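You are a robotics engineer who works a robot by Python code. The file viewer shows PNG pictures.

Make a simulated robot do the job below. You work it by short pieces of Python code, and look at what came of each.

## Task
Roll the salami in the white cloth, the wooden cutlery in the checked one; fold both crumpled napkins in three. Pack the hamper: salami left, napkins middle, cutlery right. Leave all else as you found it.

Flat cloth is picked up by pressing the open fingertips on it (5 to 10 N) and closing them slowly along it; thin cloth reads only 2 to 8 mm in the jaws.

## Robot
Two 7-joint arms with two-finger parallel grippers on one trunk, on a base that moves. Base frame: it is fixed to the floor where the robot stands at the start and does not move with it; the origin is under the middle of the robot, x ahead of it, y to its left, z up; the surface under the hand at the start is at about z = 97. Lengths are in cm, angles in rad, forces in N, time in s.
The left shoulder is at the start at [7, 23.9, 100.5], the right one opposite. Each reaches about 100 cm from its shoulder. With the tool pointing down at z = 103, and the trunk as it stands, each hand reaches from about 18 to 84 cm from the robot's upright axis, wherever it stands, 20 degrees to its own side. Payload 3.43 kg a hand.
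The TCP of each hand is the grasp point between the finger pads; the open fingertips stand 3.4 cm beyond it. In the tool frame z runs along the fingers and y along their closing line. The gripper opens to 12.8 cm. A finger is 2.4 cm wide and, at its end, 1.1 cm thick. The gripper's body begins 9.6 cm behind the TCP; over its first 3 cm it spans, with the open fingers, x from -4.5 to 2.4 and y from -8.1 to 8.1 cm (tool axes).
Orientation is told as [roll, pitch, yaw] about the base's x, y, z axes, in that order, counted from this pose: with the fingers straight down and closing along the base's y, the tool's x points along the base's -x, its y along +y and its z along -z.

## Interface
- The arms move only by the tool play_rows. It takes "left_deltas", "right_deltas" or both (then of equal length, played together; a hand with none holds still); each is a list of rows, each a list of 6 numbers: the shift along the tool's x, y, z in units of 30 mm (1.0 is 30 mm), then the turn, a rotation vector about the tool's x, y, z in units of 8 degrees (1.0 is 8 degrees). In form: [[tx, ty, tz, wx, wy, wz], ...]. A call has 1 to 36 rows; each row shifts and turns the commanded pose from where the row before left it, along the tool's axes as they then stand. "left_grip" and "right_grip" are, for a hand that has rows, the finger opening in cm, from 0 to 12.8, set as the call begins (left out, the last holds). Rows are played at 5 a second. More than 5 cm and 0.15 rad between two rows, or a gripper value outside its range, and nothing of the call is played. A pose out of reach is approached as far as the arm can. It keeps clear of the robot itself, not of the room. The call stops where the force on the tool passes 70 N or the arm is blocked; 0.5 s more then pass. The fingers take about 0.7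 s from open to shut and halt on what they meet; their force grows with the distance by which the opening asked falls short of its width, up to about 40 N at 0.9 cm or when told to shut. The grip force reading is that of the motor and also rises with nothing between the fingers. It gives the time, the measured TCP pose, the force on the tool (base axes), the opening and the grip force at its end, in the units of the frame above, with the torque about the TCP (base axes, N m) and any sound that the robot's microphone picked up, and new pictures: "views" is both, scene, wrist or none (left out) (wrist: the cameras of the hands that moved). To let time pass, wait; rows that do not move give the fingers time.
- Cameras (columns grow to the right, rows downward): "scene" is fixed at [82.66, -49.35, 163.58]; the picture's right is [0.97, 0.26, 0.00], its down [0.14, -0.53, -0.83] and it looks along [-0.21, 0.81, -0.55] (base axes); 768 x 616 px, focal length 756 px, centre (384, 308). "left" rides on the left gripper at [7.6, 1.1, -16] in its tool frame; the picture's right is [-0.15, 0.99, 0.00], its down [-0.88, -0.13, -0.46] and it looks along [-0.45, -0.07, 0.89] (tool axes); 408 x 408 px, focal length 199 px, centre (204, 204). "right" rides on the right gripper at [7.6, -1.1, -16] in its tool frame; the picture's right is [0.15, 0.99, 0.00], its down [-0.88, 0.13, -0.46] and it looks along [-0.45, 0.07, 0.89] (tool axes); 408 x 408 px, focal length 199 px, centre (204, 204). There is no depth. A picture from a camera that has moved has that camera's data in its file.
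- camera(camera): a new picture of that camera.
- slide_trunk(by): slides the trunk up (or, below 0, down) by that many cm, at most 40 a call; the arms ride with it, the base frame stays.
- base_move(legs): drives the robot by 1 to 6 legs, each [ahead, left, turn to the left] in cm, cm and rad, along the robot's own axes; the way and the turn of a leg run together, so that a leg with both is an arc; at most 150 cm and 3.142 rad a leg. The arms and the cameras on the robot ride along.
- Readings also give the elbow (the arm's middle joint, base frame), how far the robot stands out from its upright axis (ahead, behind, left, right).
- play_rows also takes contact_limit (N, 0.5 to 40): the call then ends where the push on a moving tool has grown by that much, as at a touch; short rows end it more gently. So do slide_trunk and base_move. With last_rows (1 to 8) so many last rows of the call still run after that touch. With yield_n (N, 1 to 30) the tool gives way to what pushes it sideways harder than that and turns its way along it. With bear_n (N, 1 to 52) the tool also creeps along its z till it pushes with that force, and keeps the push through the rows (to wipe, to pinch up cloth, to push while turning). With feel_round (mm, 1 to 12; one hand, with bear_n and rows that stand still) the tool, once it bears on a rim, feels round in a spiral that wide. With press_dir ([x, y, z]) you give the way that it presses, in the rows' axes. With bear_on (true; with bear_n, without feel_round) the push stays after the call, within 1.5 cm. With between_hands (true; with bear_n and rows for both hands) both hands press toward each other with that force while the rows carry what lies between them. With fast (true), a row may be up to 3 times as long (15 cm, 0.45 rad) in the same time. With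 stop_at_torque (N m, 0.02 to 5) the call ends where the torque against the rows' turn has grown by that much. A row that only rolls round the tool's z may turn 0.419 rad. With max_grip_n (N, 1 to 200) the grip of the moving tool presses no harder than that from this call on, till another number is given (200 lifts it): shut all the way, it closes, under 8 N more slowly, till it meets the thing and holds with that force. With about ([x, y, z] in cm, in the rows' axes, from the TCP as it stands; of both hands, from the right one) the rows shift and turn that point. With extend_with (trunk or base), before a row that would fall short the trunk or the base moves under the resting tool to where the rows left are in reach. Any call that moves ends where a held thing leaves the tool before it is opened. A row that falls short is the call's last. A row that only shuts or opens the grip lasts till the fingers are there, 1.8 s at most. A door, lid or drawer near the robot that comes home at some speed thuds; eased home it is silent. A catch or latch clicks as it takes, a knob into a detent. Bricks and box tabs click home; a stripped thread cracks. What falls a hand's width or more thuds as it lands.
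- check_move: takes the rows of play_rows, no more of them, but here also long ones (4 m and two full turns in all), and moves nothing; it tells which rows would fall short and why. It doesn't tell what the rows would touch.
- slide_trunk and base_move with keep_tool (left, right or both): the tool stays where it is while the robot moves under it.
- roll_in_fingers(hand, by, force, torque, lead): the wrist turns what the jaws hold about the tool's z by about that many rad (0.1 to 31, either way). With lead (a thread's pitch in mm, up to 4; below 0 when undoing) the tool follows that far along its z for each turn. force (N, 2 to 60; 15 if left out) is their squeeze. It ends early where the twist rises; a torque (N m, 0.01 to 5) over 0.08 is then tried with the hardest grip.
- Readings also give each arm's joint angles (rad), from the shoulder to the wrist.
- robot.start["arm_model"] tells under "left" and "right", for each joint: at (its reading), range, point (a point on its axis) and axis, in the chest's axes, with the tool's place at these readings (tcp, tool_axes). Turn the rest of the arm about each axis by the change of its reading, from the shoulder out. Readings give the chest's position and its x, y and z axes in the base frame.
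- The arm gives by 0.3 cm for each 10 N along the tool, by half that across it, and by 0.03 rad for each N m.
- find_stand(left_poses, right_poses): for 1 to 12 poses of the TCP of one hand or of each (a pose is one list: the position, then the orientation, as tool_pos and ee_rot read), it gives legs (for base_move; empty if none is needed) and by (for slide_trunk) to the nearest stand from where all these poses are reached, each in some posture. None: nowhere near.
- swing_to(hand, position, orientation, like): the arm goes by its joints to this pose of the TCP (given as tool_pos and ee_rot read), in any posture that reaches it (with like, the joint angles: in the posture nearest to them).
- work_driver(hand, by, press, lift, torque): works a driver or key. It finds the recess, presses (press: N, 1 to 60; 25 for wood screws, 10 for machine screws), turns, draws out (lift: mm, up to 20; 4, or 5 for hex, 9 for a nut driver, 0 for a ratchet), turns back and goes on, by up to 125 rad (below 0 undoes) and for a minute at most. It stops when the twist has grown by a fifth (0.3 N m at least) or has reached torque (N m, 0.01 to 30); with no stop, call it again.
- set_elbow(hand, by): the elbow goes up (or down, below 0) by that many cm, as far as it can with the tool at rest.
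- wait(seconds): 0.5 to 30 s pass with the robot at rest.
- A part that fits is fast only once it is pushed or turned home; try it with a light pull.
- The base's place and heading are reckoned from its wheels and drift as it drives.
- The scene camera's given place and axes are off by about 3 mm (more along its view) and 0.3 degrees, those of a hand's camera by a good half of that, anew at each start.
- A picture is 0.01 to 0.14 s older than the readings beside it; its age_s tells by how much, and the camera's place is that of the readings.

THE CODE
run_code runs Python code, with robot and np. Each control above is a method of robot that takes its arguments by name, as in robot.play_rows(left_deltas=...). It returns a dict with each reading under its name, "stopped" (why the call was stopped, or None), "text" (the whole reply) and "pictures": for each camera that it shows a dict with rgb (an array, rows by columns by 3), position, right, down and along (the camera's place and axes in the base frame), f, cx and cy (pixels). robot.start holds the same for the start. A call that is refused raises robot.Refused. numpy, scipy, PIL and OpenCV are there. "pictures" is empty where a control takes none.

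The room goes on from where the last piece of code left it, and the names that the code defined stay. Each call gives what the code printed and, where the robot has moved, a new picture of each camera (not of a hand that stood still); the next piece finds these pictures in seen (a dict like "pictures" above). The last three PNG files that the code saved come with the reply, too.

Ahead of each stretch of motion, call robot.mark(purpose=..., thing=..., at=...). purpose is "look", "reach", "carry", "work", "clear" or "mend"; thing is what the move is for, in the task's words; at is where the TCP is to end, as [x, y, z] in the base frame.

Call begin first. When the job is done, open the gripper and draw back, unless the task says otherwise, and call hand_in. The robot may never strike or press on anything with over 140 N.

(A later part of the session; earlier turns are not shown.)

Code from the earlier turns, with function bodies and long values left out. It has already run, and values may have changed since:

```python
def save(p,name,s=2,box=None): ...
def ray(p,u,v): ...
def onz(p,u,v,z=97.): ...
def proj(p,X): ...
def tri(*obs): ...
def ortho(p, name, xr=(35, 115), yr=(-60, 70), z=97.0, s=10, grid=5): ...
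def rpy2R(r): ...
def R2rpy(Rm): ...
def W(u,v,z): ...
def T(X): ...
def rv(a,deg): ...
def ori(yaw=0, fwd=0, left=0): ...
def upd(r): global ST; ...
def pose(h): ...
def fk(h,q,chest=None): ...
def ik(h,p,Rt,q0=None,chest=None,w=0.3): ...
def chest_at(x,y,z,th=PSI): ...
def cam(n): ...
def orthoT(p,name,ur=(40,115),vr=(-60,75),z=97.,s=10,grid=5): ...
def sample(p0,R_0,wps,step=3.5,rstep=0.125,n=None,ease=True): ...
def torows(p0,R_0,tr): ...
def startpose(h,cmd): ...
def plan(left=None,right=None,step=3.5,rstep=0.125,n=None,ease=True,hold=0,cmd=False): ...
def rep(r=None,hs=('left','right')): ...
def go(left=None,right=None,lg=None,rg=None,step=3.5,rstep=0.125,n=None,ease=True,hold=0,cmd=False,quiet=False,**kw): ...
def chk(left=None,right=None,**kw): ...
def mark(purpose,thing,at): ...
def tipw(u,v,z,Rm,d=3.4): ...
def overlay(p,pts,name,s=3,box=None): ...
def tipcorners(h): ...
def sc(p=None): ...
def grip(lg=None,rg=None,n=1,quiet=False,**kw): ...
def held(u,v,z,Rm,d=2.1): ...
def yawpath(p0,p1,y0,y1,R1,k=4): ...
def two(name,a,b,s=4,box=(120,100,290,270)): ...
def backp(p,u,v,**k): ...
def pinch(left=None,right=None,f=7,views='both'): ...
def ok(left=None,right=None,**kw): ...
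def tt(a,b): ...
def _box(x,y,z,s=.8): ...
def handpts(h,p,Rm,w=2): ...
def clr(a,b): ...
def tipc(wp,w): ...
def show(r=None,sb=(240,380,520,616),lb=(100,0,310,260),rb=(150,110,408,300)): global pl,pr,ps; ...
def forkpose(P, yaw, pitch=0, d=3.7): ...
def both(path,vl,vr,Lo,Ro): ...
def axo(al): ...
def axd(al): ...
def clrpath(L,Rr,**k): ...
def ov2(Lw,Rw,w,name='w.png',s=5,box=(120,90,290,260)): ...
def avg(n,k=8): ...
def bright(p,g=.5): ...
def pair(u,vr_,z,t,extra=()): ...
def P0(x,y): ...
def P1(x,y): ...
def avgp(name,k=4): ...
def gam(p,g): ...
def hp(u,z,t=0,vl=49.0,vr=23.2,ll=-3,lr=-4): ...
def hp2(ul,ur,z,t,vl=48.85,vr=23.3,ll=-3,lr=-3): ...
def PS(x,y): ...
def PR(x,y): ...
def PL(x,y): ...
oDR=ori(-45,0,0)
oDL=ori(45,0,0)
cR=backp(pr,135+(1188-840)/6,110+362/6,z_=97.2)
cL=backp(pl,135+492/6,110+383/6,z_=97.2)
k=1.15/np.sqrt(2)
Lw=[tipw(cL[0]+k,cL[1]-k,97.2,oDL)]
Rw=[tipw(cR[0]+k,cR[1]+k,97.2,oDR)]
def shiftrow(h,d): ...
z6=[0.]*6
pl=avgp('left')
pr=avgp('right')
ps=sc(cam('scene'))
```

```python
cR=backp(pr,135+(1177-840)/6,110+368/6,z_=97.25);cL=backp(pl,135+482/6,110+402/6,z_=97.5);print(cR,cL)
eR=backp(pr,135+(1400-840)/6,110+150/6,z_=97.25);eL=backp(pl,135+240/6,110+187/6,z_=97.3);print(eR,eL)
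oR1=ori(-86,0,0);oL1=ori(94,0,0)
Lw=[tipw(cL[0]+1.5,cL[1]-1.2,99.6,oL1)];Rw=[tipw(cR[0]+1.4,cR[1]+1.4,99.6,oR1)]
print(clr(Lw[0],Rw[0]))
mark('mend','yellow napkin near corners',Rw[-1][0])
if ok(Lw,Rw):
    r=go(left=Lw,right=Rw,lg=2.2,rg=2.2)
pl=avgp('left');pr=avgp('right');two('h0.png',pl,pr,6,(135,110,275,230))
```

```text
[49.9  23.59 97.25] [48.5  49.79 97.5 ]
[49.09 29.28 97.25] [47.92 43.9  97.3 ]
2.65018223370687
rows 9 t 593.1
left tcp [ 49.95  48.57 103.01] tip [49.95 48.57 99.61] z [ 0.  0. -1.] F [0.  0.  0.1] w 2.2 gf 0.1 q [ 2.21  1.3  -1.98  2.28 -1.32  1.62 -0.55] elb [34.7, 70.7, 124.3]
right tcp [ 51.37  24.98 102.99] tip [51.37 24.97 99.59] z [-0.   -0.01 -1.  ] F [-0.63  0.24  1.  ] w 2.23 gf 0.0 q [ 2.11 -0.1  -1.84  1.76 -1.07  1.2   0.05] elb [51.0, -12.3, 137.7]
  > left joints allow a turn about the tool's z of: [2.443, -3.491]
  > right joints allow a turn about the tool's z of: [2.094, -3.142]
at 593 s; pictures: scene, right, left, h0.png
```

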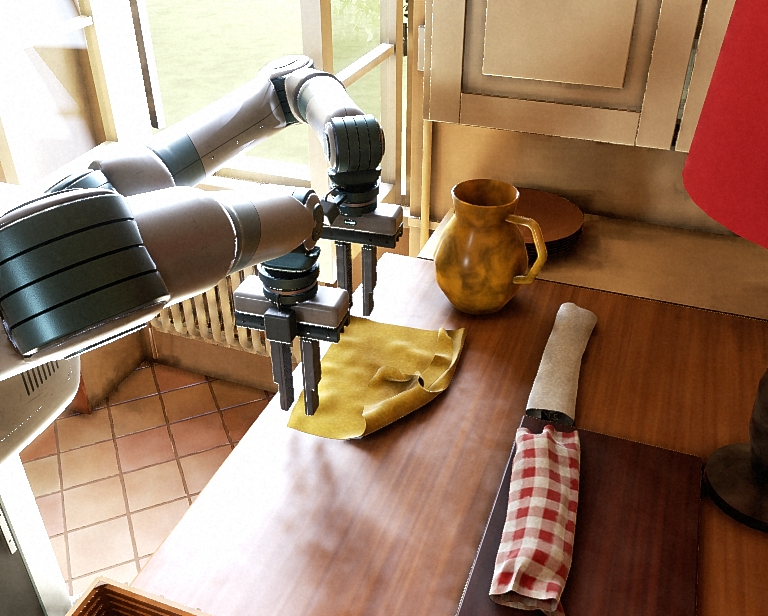

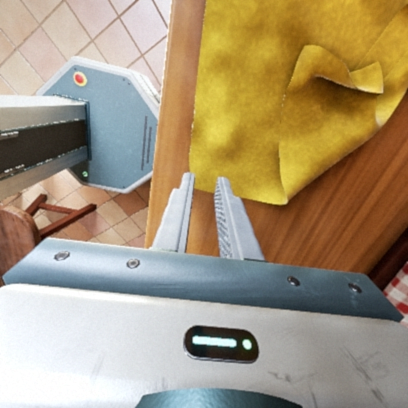

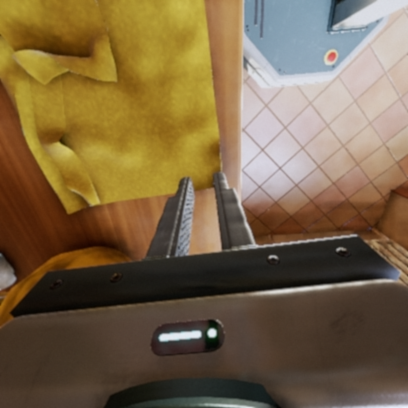

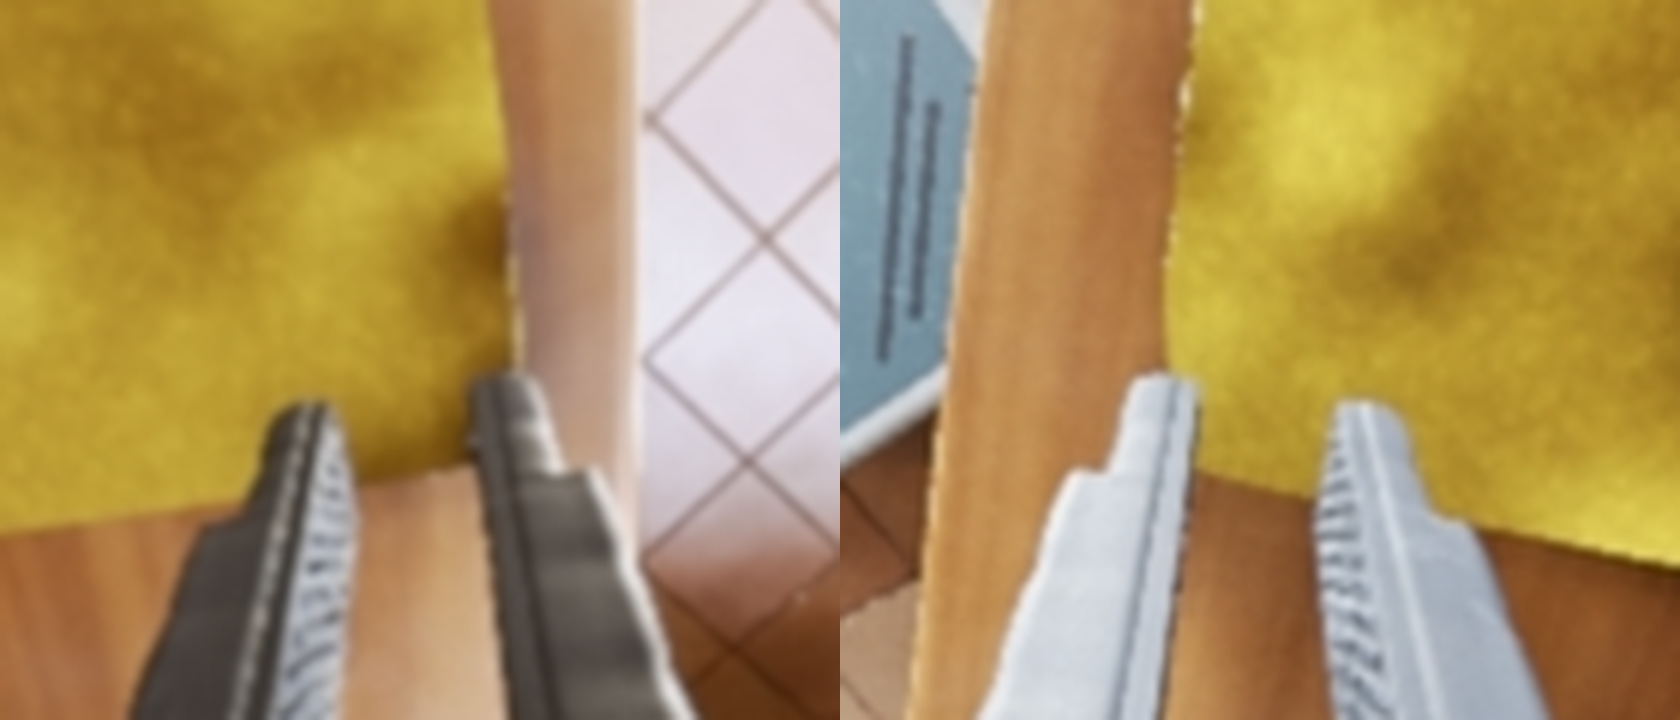

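```python
eR=backp(pr,135+(1167-840)/6,110+365/6,z_=97.25);eL=backp(pl,135+522/6,110+365/6,z_=97.4);print(eR,eL)
sR=backp(pr,135+(1260-840)/6,110+485/6,z_=97.25);sL=backp(pl,135+410/6,110+477/6,z_=97.3);print(sR,sL)
Lw=[tipw(eL[0]+1.5,sL[1]-1.3,97.2,oL1)];Rw=[tipw(eR[0]+1.55,sR[1]+1.25,97.2,oR1)]
print(T(Lw[0][0]),T(Rw[0][0]),clr(Lw[0],Rw[0]))
r=go(left=Lw,right=Rw,step=1.0,contact_limit=6)
pl=cam('left');pr=cam('right');two('h0.png',pl,pr,6,(135,130,275,230))
r=upd(robot.play_rows(left_deltas=[z6]*2,right_deltas=[z6]*2,bear_n=7))
r=grip(lg=0,rg=0,n=6,max_grip_n=20,bear_n=7)
pl=cam('left');pr=cam('right');two('h1.png',pl,pr,6,(135,130,275,230))
```

```text
[49.53 25.32 97.25] [47.83 47.95 97.4 ]
[51.78 23.29 97.25] [50.09 50.1  97.3 ]
[ 49.33  48.8  100.6 ] [ 51.08  24.54 100.6 ] 3.325122702845918
rows 5 t 594.9
left tcp [ 49.32  48.87 100.69] tip [49.3  48.86 97.29] z [-0. -0. -1.] F [-0.12 -0.82  0.3 ] w 2.2 gf 0.1 q [ 2.21  1.32 -2.04  2.31 -1.36  1.58 -0.55] elb [34.1, 71.1, 123.4]
right tcp [ 51.03  24.58 100.57] tip [51.05 24.57 97.17] z [ 0.01 -0.   -1.  ] F [-0.78  0.73  1.3 ] w 2.23 gf 0.1 q [ 2.09 -0.1  -1.87  1.8  -1.12  1.16  0.09] elb [51.5, -12.3, 136.7]
  > left joints allow a turn about the tool's z of: [2.443, -3.491]
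  > right joints allow a turn about the tool's z of: [2.094, -3.142]
left tcp [ 49.37  48.84 100.54] tip [49.35 48.84 97.14] z [-0. -0. -1.] F [ 0.54 -1.35  6.  ] w 0.0 gf 22.9 q [ 2.19  1.32 -2.03  2.3  -1.36  1.58 -0.55] elb [34.2, 71.0, 123.3]
right tcp [ 51.04  24.52 100.55] tip [51.05 24.53 97.15] z [ 0.  0. -1.] F [-1.05  0.5   6.9 ] w 0.06 gf 1.3 q [ 2.08 -0.1  -1.87  1.8  -1.12  1.15  0.09] elb [51.6, -12.4, 136.6]
  > left_mean force: [0.69, -0.51, 7.04]
  > right_mean force: [-1.35, 0.47, 7.03]
  > left joints allow a turn about the tool's z of: [2.443, -3.491]
  > right joints allow a turn about the tool's z of: [2.269, -3.142]
at 602 s; pictures: scene, right, left, h0.png, h1.png
```

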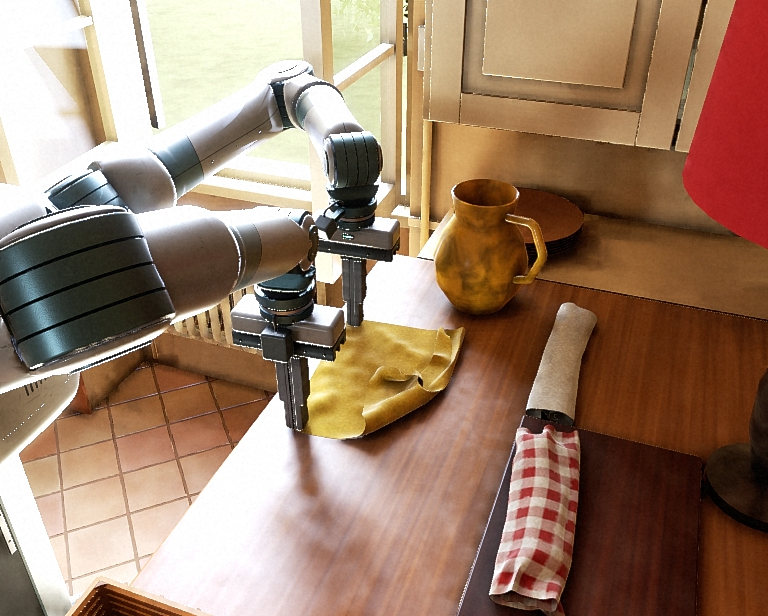

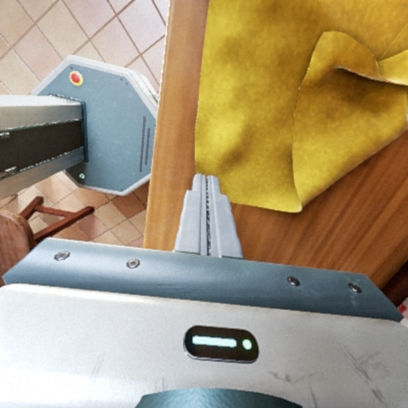

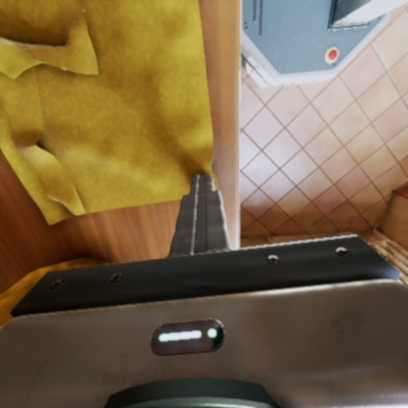

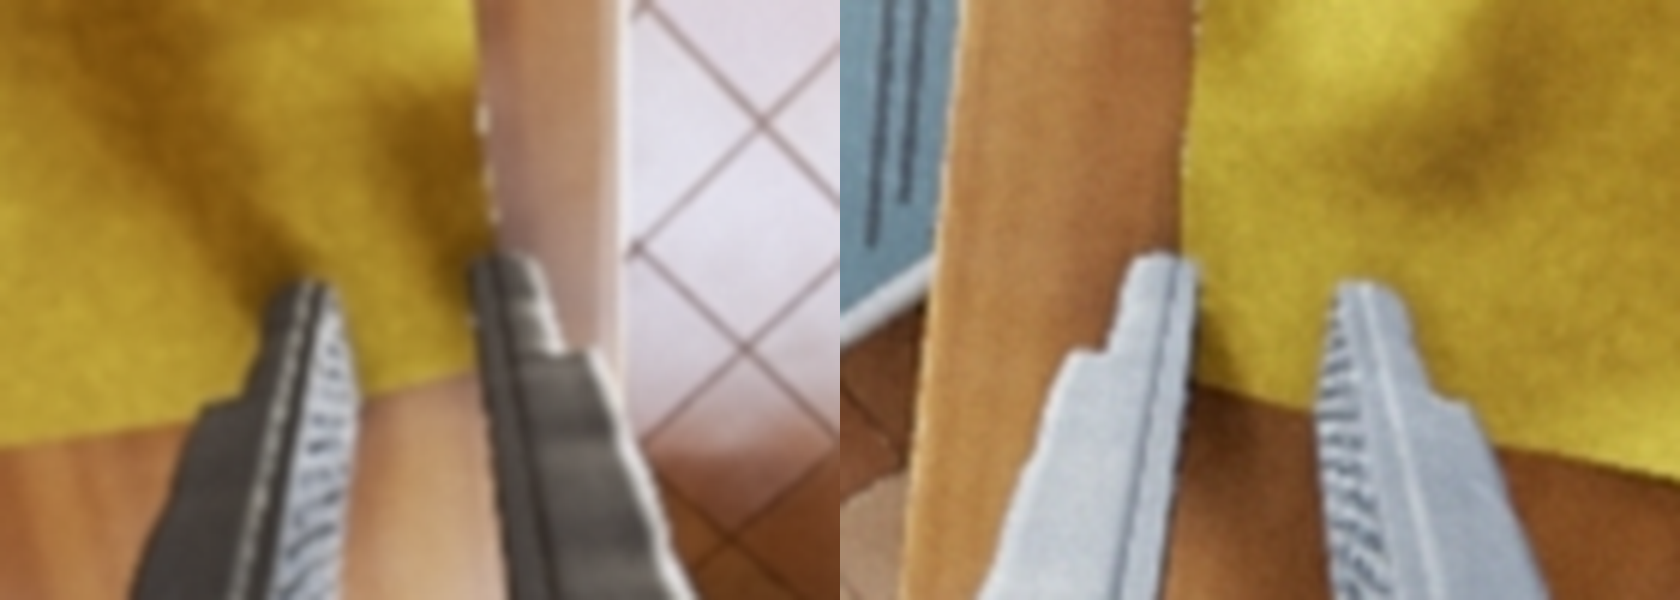

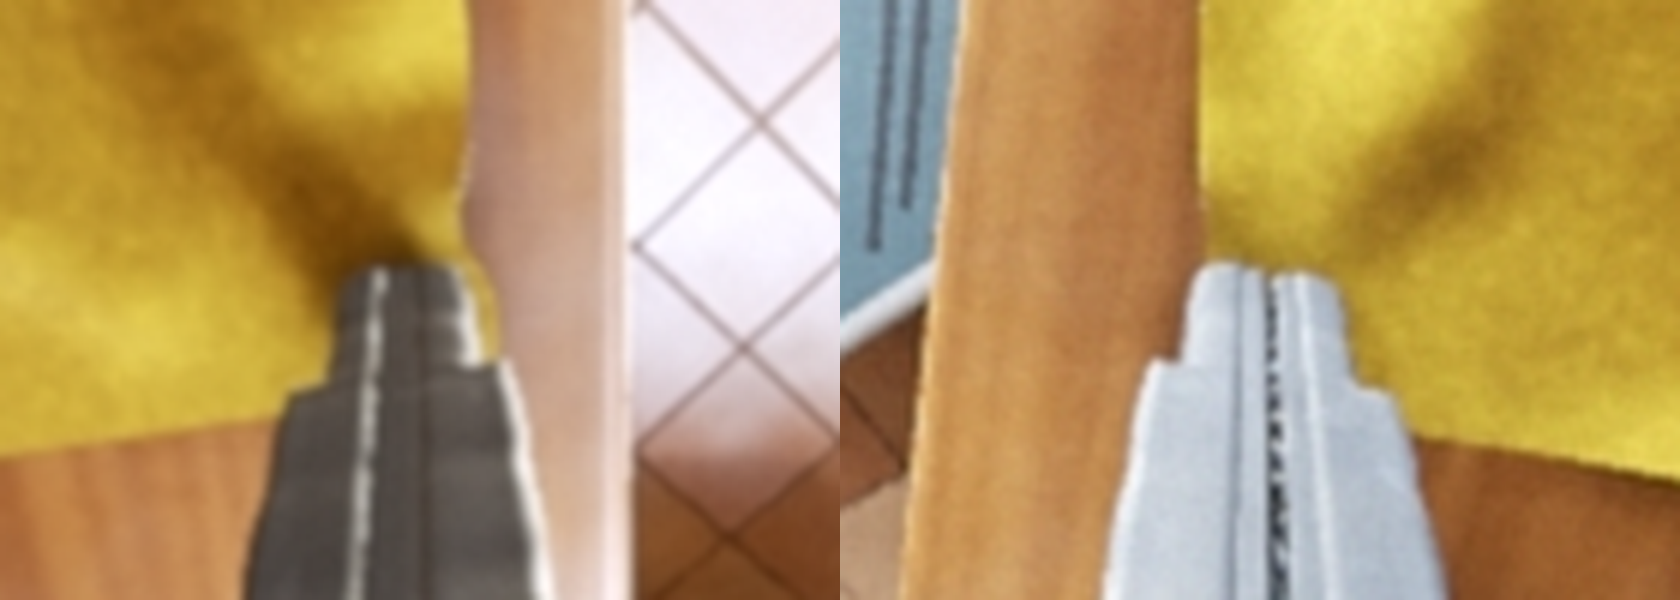

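```python
ps=sc(cam('scene'))
eR=backp(pr,135+(1205-840)/6,130+250/6,z_=97.25);eL=backp(pl,135+468/6,130+120/6,z_=97.3);print(eR,eL)
uR=eR[0]+0.75+1.6;uL=48.05+0.75+1.6
r=go(left=[tipw(49.6,48.8,98.3,oL1)],right=[tipw(51.4,24.55,98.3,oR1)],n=2,quiet=True)
r=go(left=[tipw(uL,48.85,98.2,oL1)],right=[tipw(uR,24.6,98.2,oR1)],lg=3.2,rg=3.2,n=3,quiet=True)
t0={h:np.array(r[h+'_torque']) if h+'_torque' in r else None for h in('left','right')}
print([k for k in r if 'torq' in k],t0)
r=go(left=[tipw(uL,48.85,97.2,oL1)],right=[tipw(uR,24.6,97.2,oR1)],n=3,contact_limit=6,quiet=True)
r=upd(robot.play_rows(left_deltas=[z6]*3,right_deltas=[z6]*3,bear_n=9));rep(None,['left','right'])
print({k:r[k] for k in r if 'torq' in k})
pl=cam('left');pr=cam('right');two('h0.png',pl,pr,6,(135,130,275,230))
```

```text
[49.86 25.75 97.25] [48.19 45.33 97.3 ]
['left_wrist_torque', 'right_wrist_torque'] {'left': None, 'right': None}
left tcp [ 50.42  48.81 100.53] tip [50.43 48.81 97.13] z [ 0.  0. -1.] F [-0.93 -0.8  11.1 ] w 3.2 gf 0.0 q [ 2.17  1.31 -2.02  2.28 -1.37  1.57 -0.56] elb [34.9, 70.8, 123.5]
right tcp [ 52.19  24.6  100.55] tip [52.19 24.62 97.15] z [-0.  0. -1.] F [-0.86 -0.49 10.  ] w 3.22 gf 0.0 q [ 2.06 -0.1  -1.87  1.77 -1.12  1.17  0.06] elb [51.9, -12.6, 135.9]
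{'left_wrist_torque': [0.17, -0.08, 0.0], 'right_wrist_torque': [-0.18, -0.19, 0.02]}
at 606 s; pictures: scene, right, left, h0.png
```

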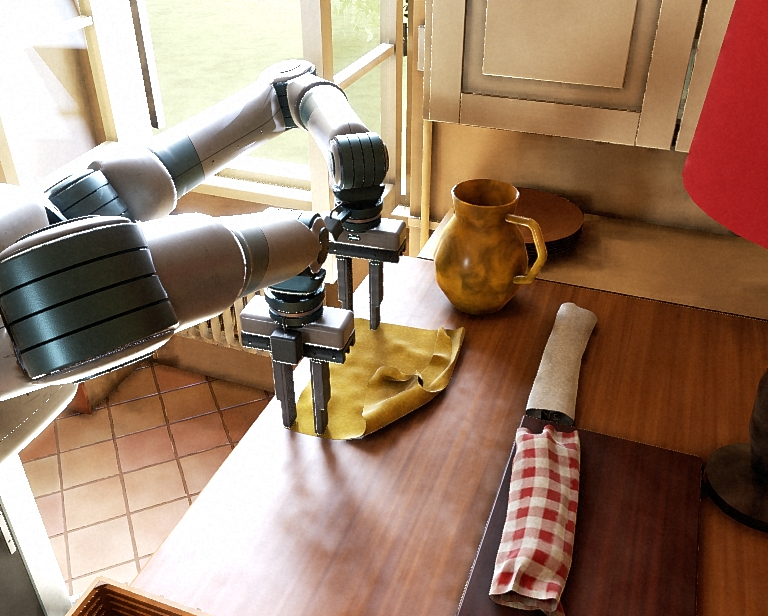

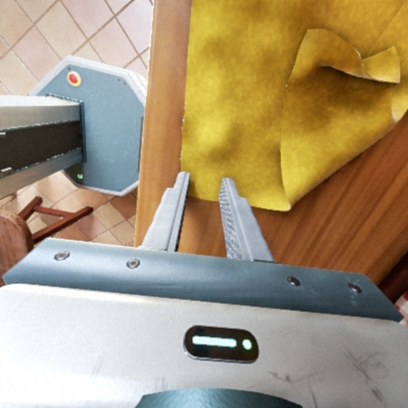

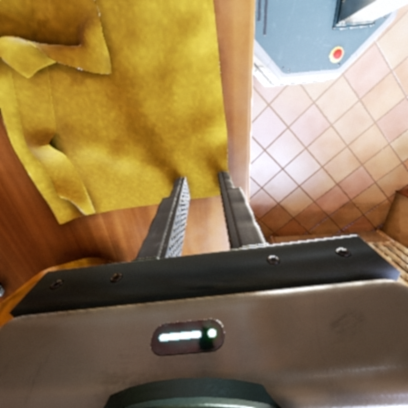

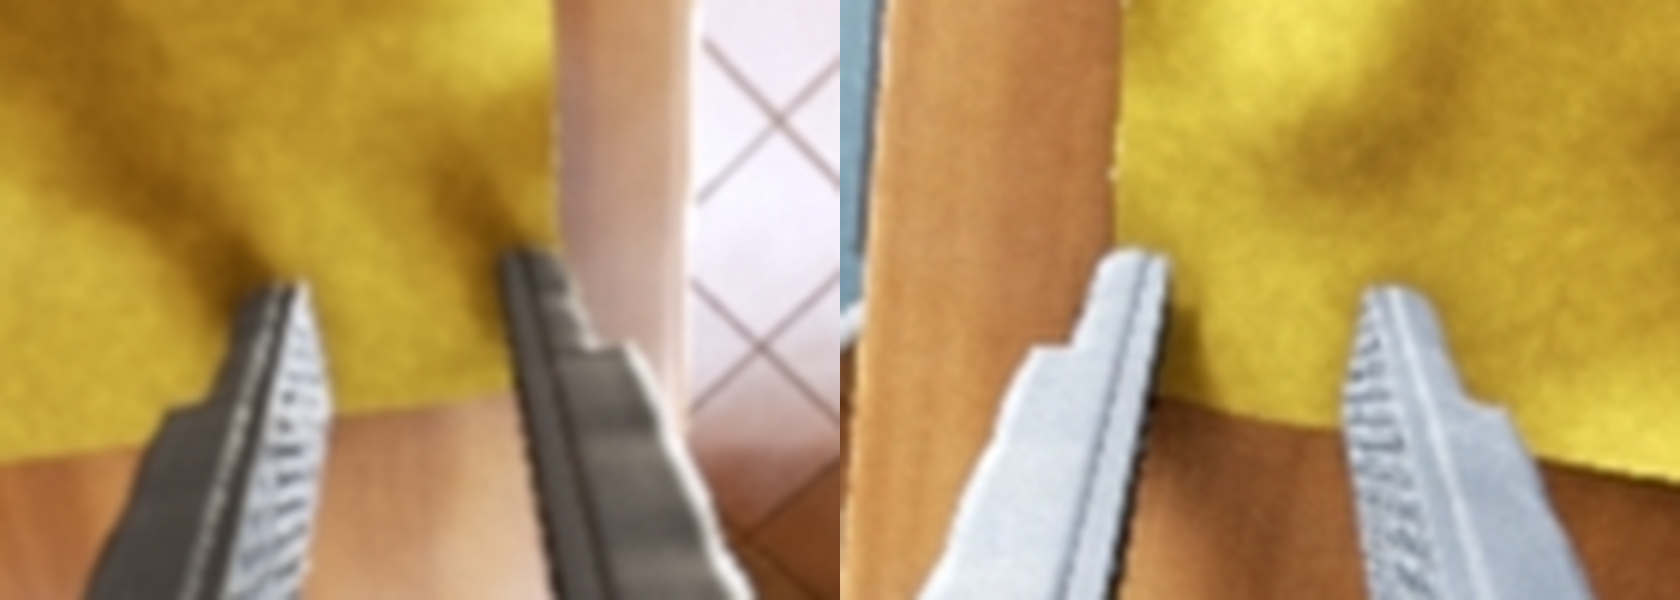

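```python
r=grip(lg=0,rg=0,n=7,max_grip_n=7,bear_n=9)
print({k:r[k] for k in r if 'torq' in k})
pl=cam('left');pr=cam('right');two('h1.png',pl,pr,6,(135,110,275,230))
```

```text
left tcp [ 50.41  48.8  100.54] tip [50.42 48.8  97.14] z [ 0.  0. -1.] F [-1.35 -1.54  8.4 ] w 0.18 gf 21.8 q [ 2.16  1.31 -2.01  2.28 -1.38  1.58 -0.56] elb [34.9, 70.7, 123.4]
right tcp [ 52.24  24.64 100.55] tip [52.24 24.65 97.15] z [-0.  0. -1.] F [ 1.09  0.11 10.  ] w 0.22 gf 20.0 q [ 2.06 -0.1  -1.87  1.76 -1.12  1.17  0.06] elb [51.9, -12.6, 135.9]
  > left_mean force: [-1.54, -1.73, 9.09]
  > right_mean force: [0.78, 0.9, 8.8]
  > left joints allow a turn about the tool's z of: [2.443, -3.491]
  > right joints allow a turn about the tool's z of: [2.269, -3.142]
{'left_wrist_torque': [0.09, -0.07, 0.0], 'right_wrist_torque': [-0.2, -0.17, 0.02]}
at 610 s; pictures: scene, right, left, h1.png
```

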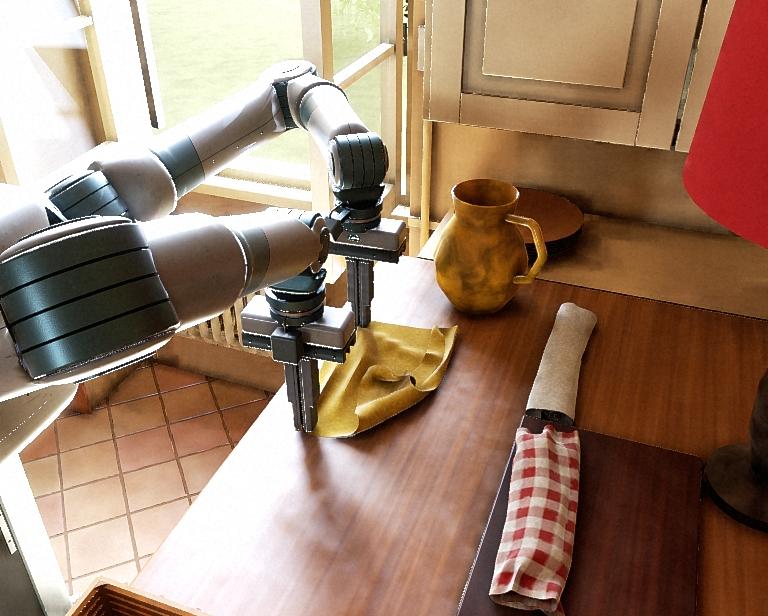

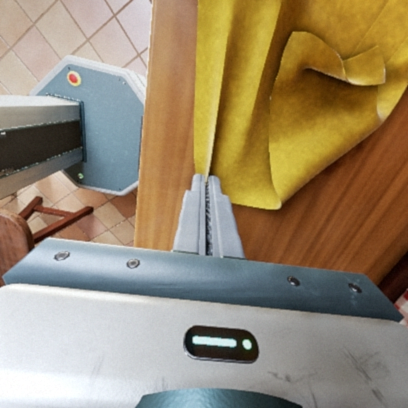

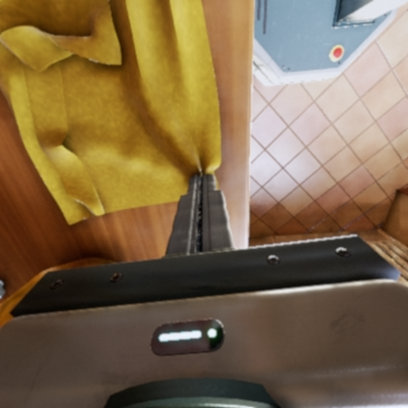

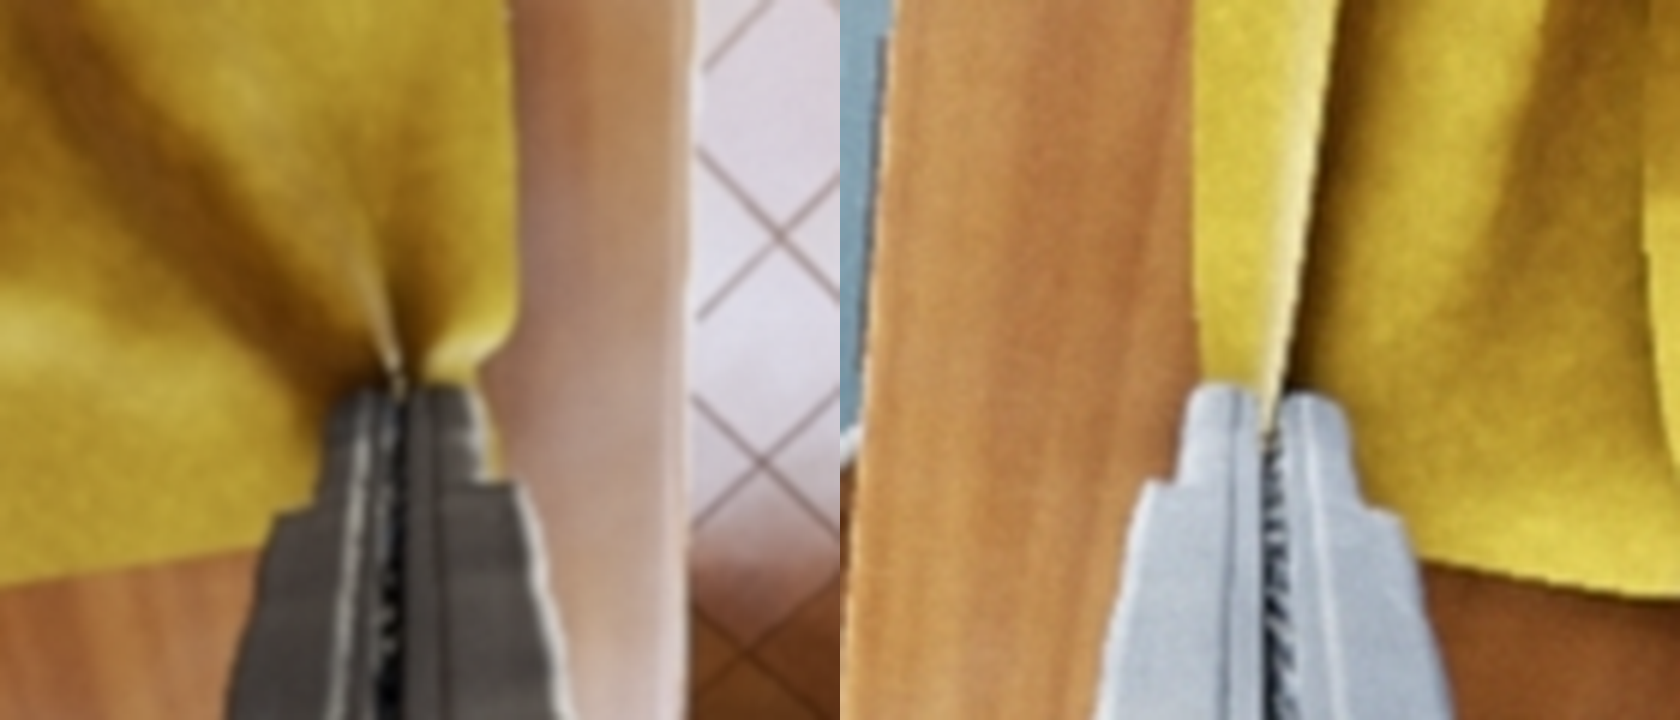

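```python
def hq(u,z,t=0,vl=48.6,vr=24.5,ll=-1,lr=1): return tipw(u,vl,z,ori(90,t,ll)),tipw(u,vr,z,ori(-90,t,lr))
Lw=[tipw(51.5,48.7,104,ori(92,0,-1)),hq(53,114)[0],hq(51,124)[0]];Rw=[tipw(52.5,24.6,104,ori(-88,0,1)),hq(53,114)[1],hq(51,124)[1]]
print([round(clr(a,b),1) for a,b in zip(Lw,Rw)])
mark('mend','yellow napkin',Rw[-1][0])
if ok(Lw,Rw):
    r=go(left=Lw,right=Rw,lg=0,rg=0,max_grip_n=20,step=3,hold=4)
pl=cam('left');pr=cam('right');ps=sc(cam('scene'))
two('h.png',pl,pr,2,(0,0,408,300));save(gam(ps,0.7),'s.png',4,(230,130,440,440))
```

```text
[np.float64(3.7), np.float64(3.7), np.float64(3.7)]
rows 15 t 612.8
left tcp [ 51.04  48.77 127.04] tip [ 51.04  48.69 123.64] z [ 0.   -0.02 -1.  ] F [ 0.06 -0.6  -0.7 ] w 0.18 gf 22.5 q [ 2.57  1.08 -1.88  1.86 -0.94  1.97 -0.72] elb [35.4, 66.4, 135.5]
right tcp [ 51.09  24.42 127.01] tip [ 51.08  24.48 123.61] z [-0.    0.02 -1.  ] F [-0.5   0.96  0.8 ] w 0.22 gf 20.5 q [ 2.35 -0.04 -1.59  1.43 -0.79  1.6  -0.1 ] elb [44.3, -14.0, 146.8]
  > left_mean force: [-0.04, -0.79, -0.46]
  > right_mean force: [-0.29, 1.11, 0.84]
  > left joints allow a turn about the tool's z of: [2.269, -3.84]
  > right joints allow a turn about the tool's z of: [3.491, -3.142]
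at 613 s; pictures: scene, right, left, h.png, s.png
```

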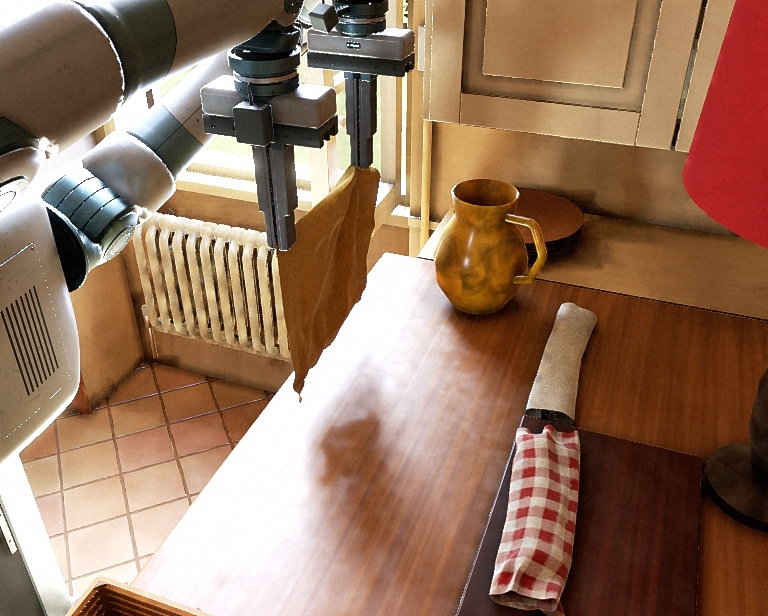

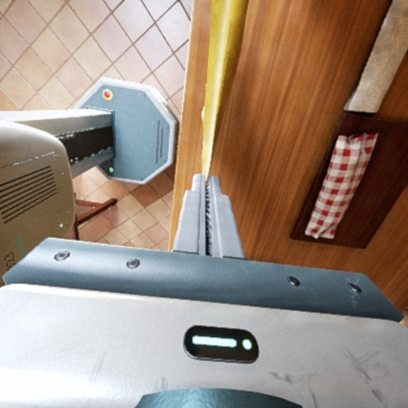

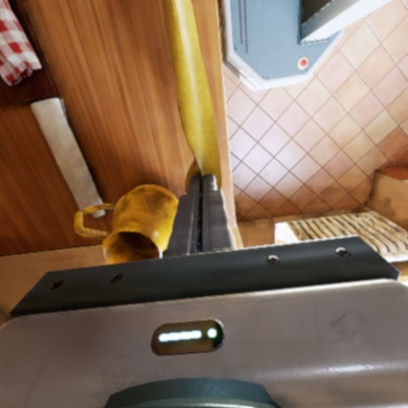

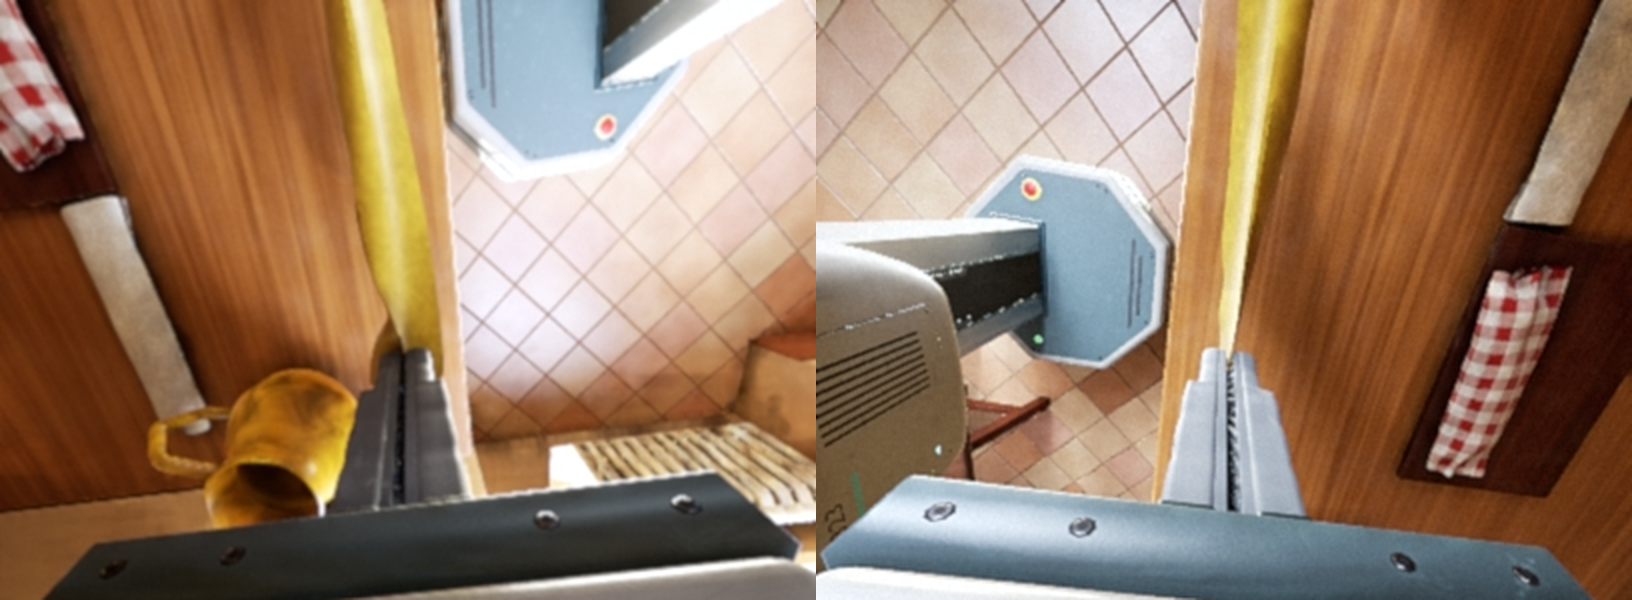

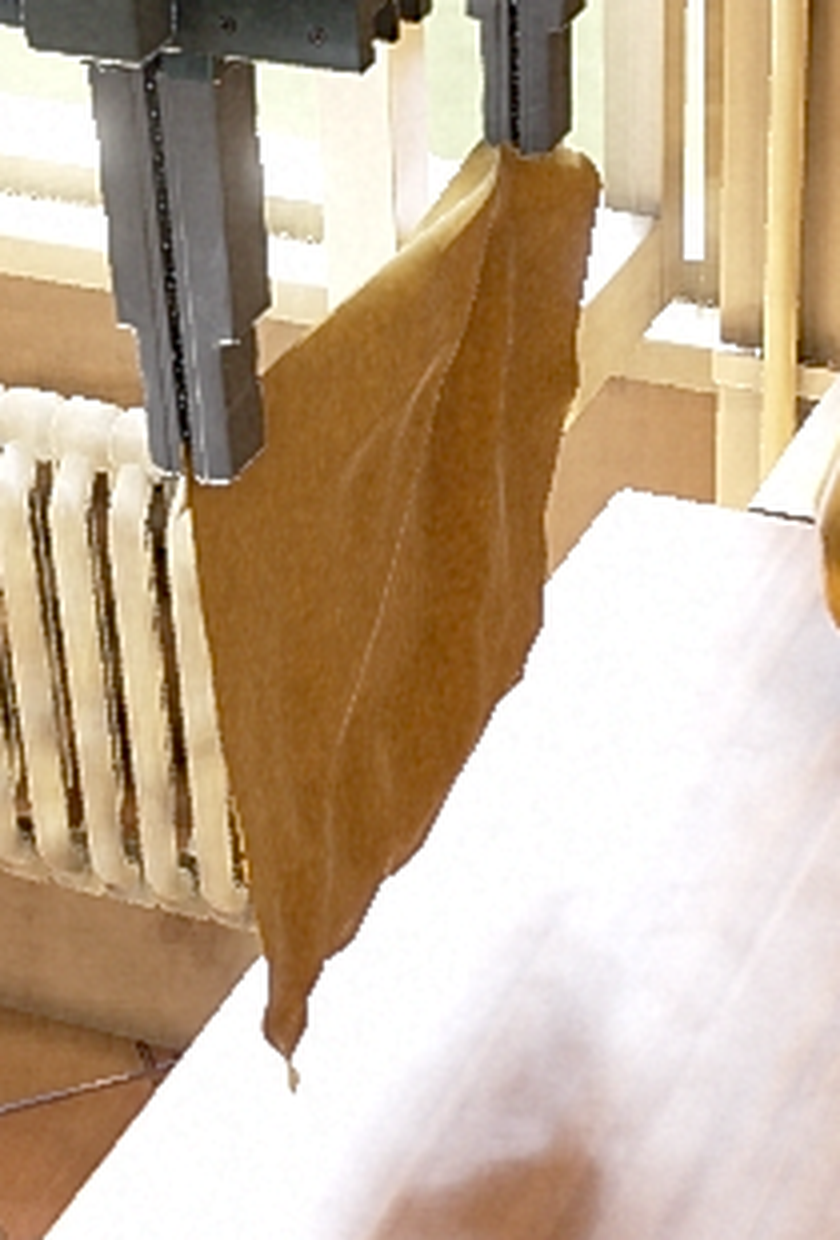

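```python
ps=sc(cam('scene'));save(gam(ps,0.7),'s.png',8,(275,270,395,420))
for n_,(x,y,v) in dict(tip=(295,1090,23.3),r2=(265,1030,23.3),lb=(522,678,49.8),lb2=(543,620,49.8),mid=(420,845,36)).items():
    print(n_,backp(ps,230+x/4,130+y/4,v_=v).round(1),backp(ps,230+x/4,130+y/4,u_=51.3).round(1))
```

```text
tip [ 53.1  23.3 102. ] [51.3 26.6 98.8]
r2 [ 52.2  23.3 104.1] [ 51.3  25.  102.6]
lb [ 49.9  49.8 100.6] [ 51.3  46.6 102.8]
lb2 [ 50.9  49.8 103.4] [ 51.3  48.7 104.1]
mid [ 51.8  36.  102.5] [ 51.3  37.  101.6]
at 615 s; pictures: s.png
```

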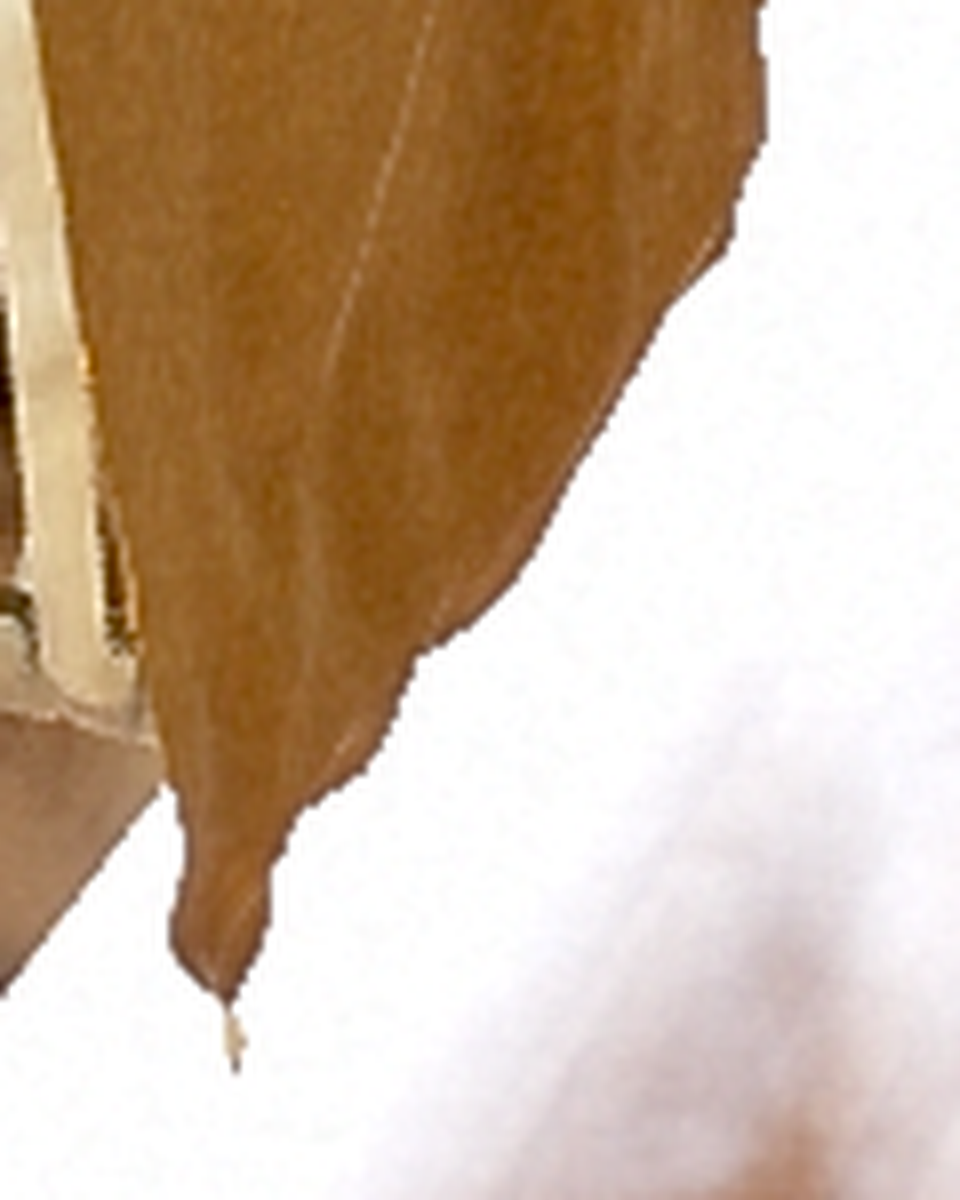

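```python
path=[(46.8,122.0,0),(48.8,118.5,2),(58,108.8,3),(67,101.2,4),(72.0,99.2,4)]
Lw=[hq(*p,vl=48.9,vr=24.8)[0] for p in path];Rw=[hq(*p,vl=48.9,vr=24.8)[1] for p in path]
print([round(clr(a,b),1) for a,b in zip(Lw,Rw)])
mark('work','yellow napkin',Lw[-1][0])
if ok(Lw,Rw):
    go(left=Lw[:1],right=Rw[:1],step=2.0,quiet=True)
    r=go(left=Lw[1:],right=Rw[1:],step=2.2)
pl=avgp('left');pr=avgp('right');ps=sc(avgp('scene'))
two('h.png',pl,pr,2,(0,0,408,300));save(gam(ps,0.9),'s.png',3.5,(230,250,540,520))
orthoT(ps,'o.png',(44,80),(18,56),97.2,22,2)
```

```text
[np.float64(3.7), np.float64(3.7), np.float64(3.7), np.float64(3.7), np.float64(3.7)]
rows 18 t 620.4
left tcp [ 71.77  48.89 102.58] tip [71.99 48.82 99.19] z [ 0.07 -0.02 -1.  ] F [-0.4  -1.04  0.  ] w 0.18 gf 22.3 q [ 2.05  0.94 -2.02  1.63 -1.33  1.43 -0.95] elb [46.9, 61.8, 128.1]
right tcp [ 71.79  24.6  102.67] tip [72.01 24.66 99.28] z [ 0.07  0.02 -1.  ] F [-0.78  0.73  0.4 ] w 0.22 gf 19.6 q [ 1.94 -0.13 -1.89  1.18 -1.15  1.35 -0.36] elb [54.0, -11.6, 130.9]
  > left joints allow a turn about the tool's z of: [1.92, -4.014]
  > right joints allow a turn about the tool's z of: [3.665, -2.618]
at 620 s; pictures: scene, right, left, h.png, s.png, o.png
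```

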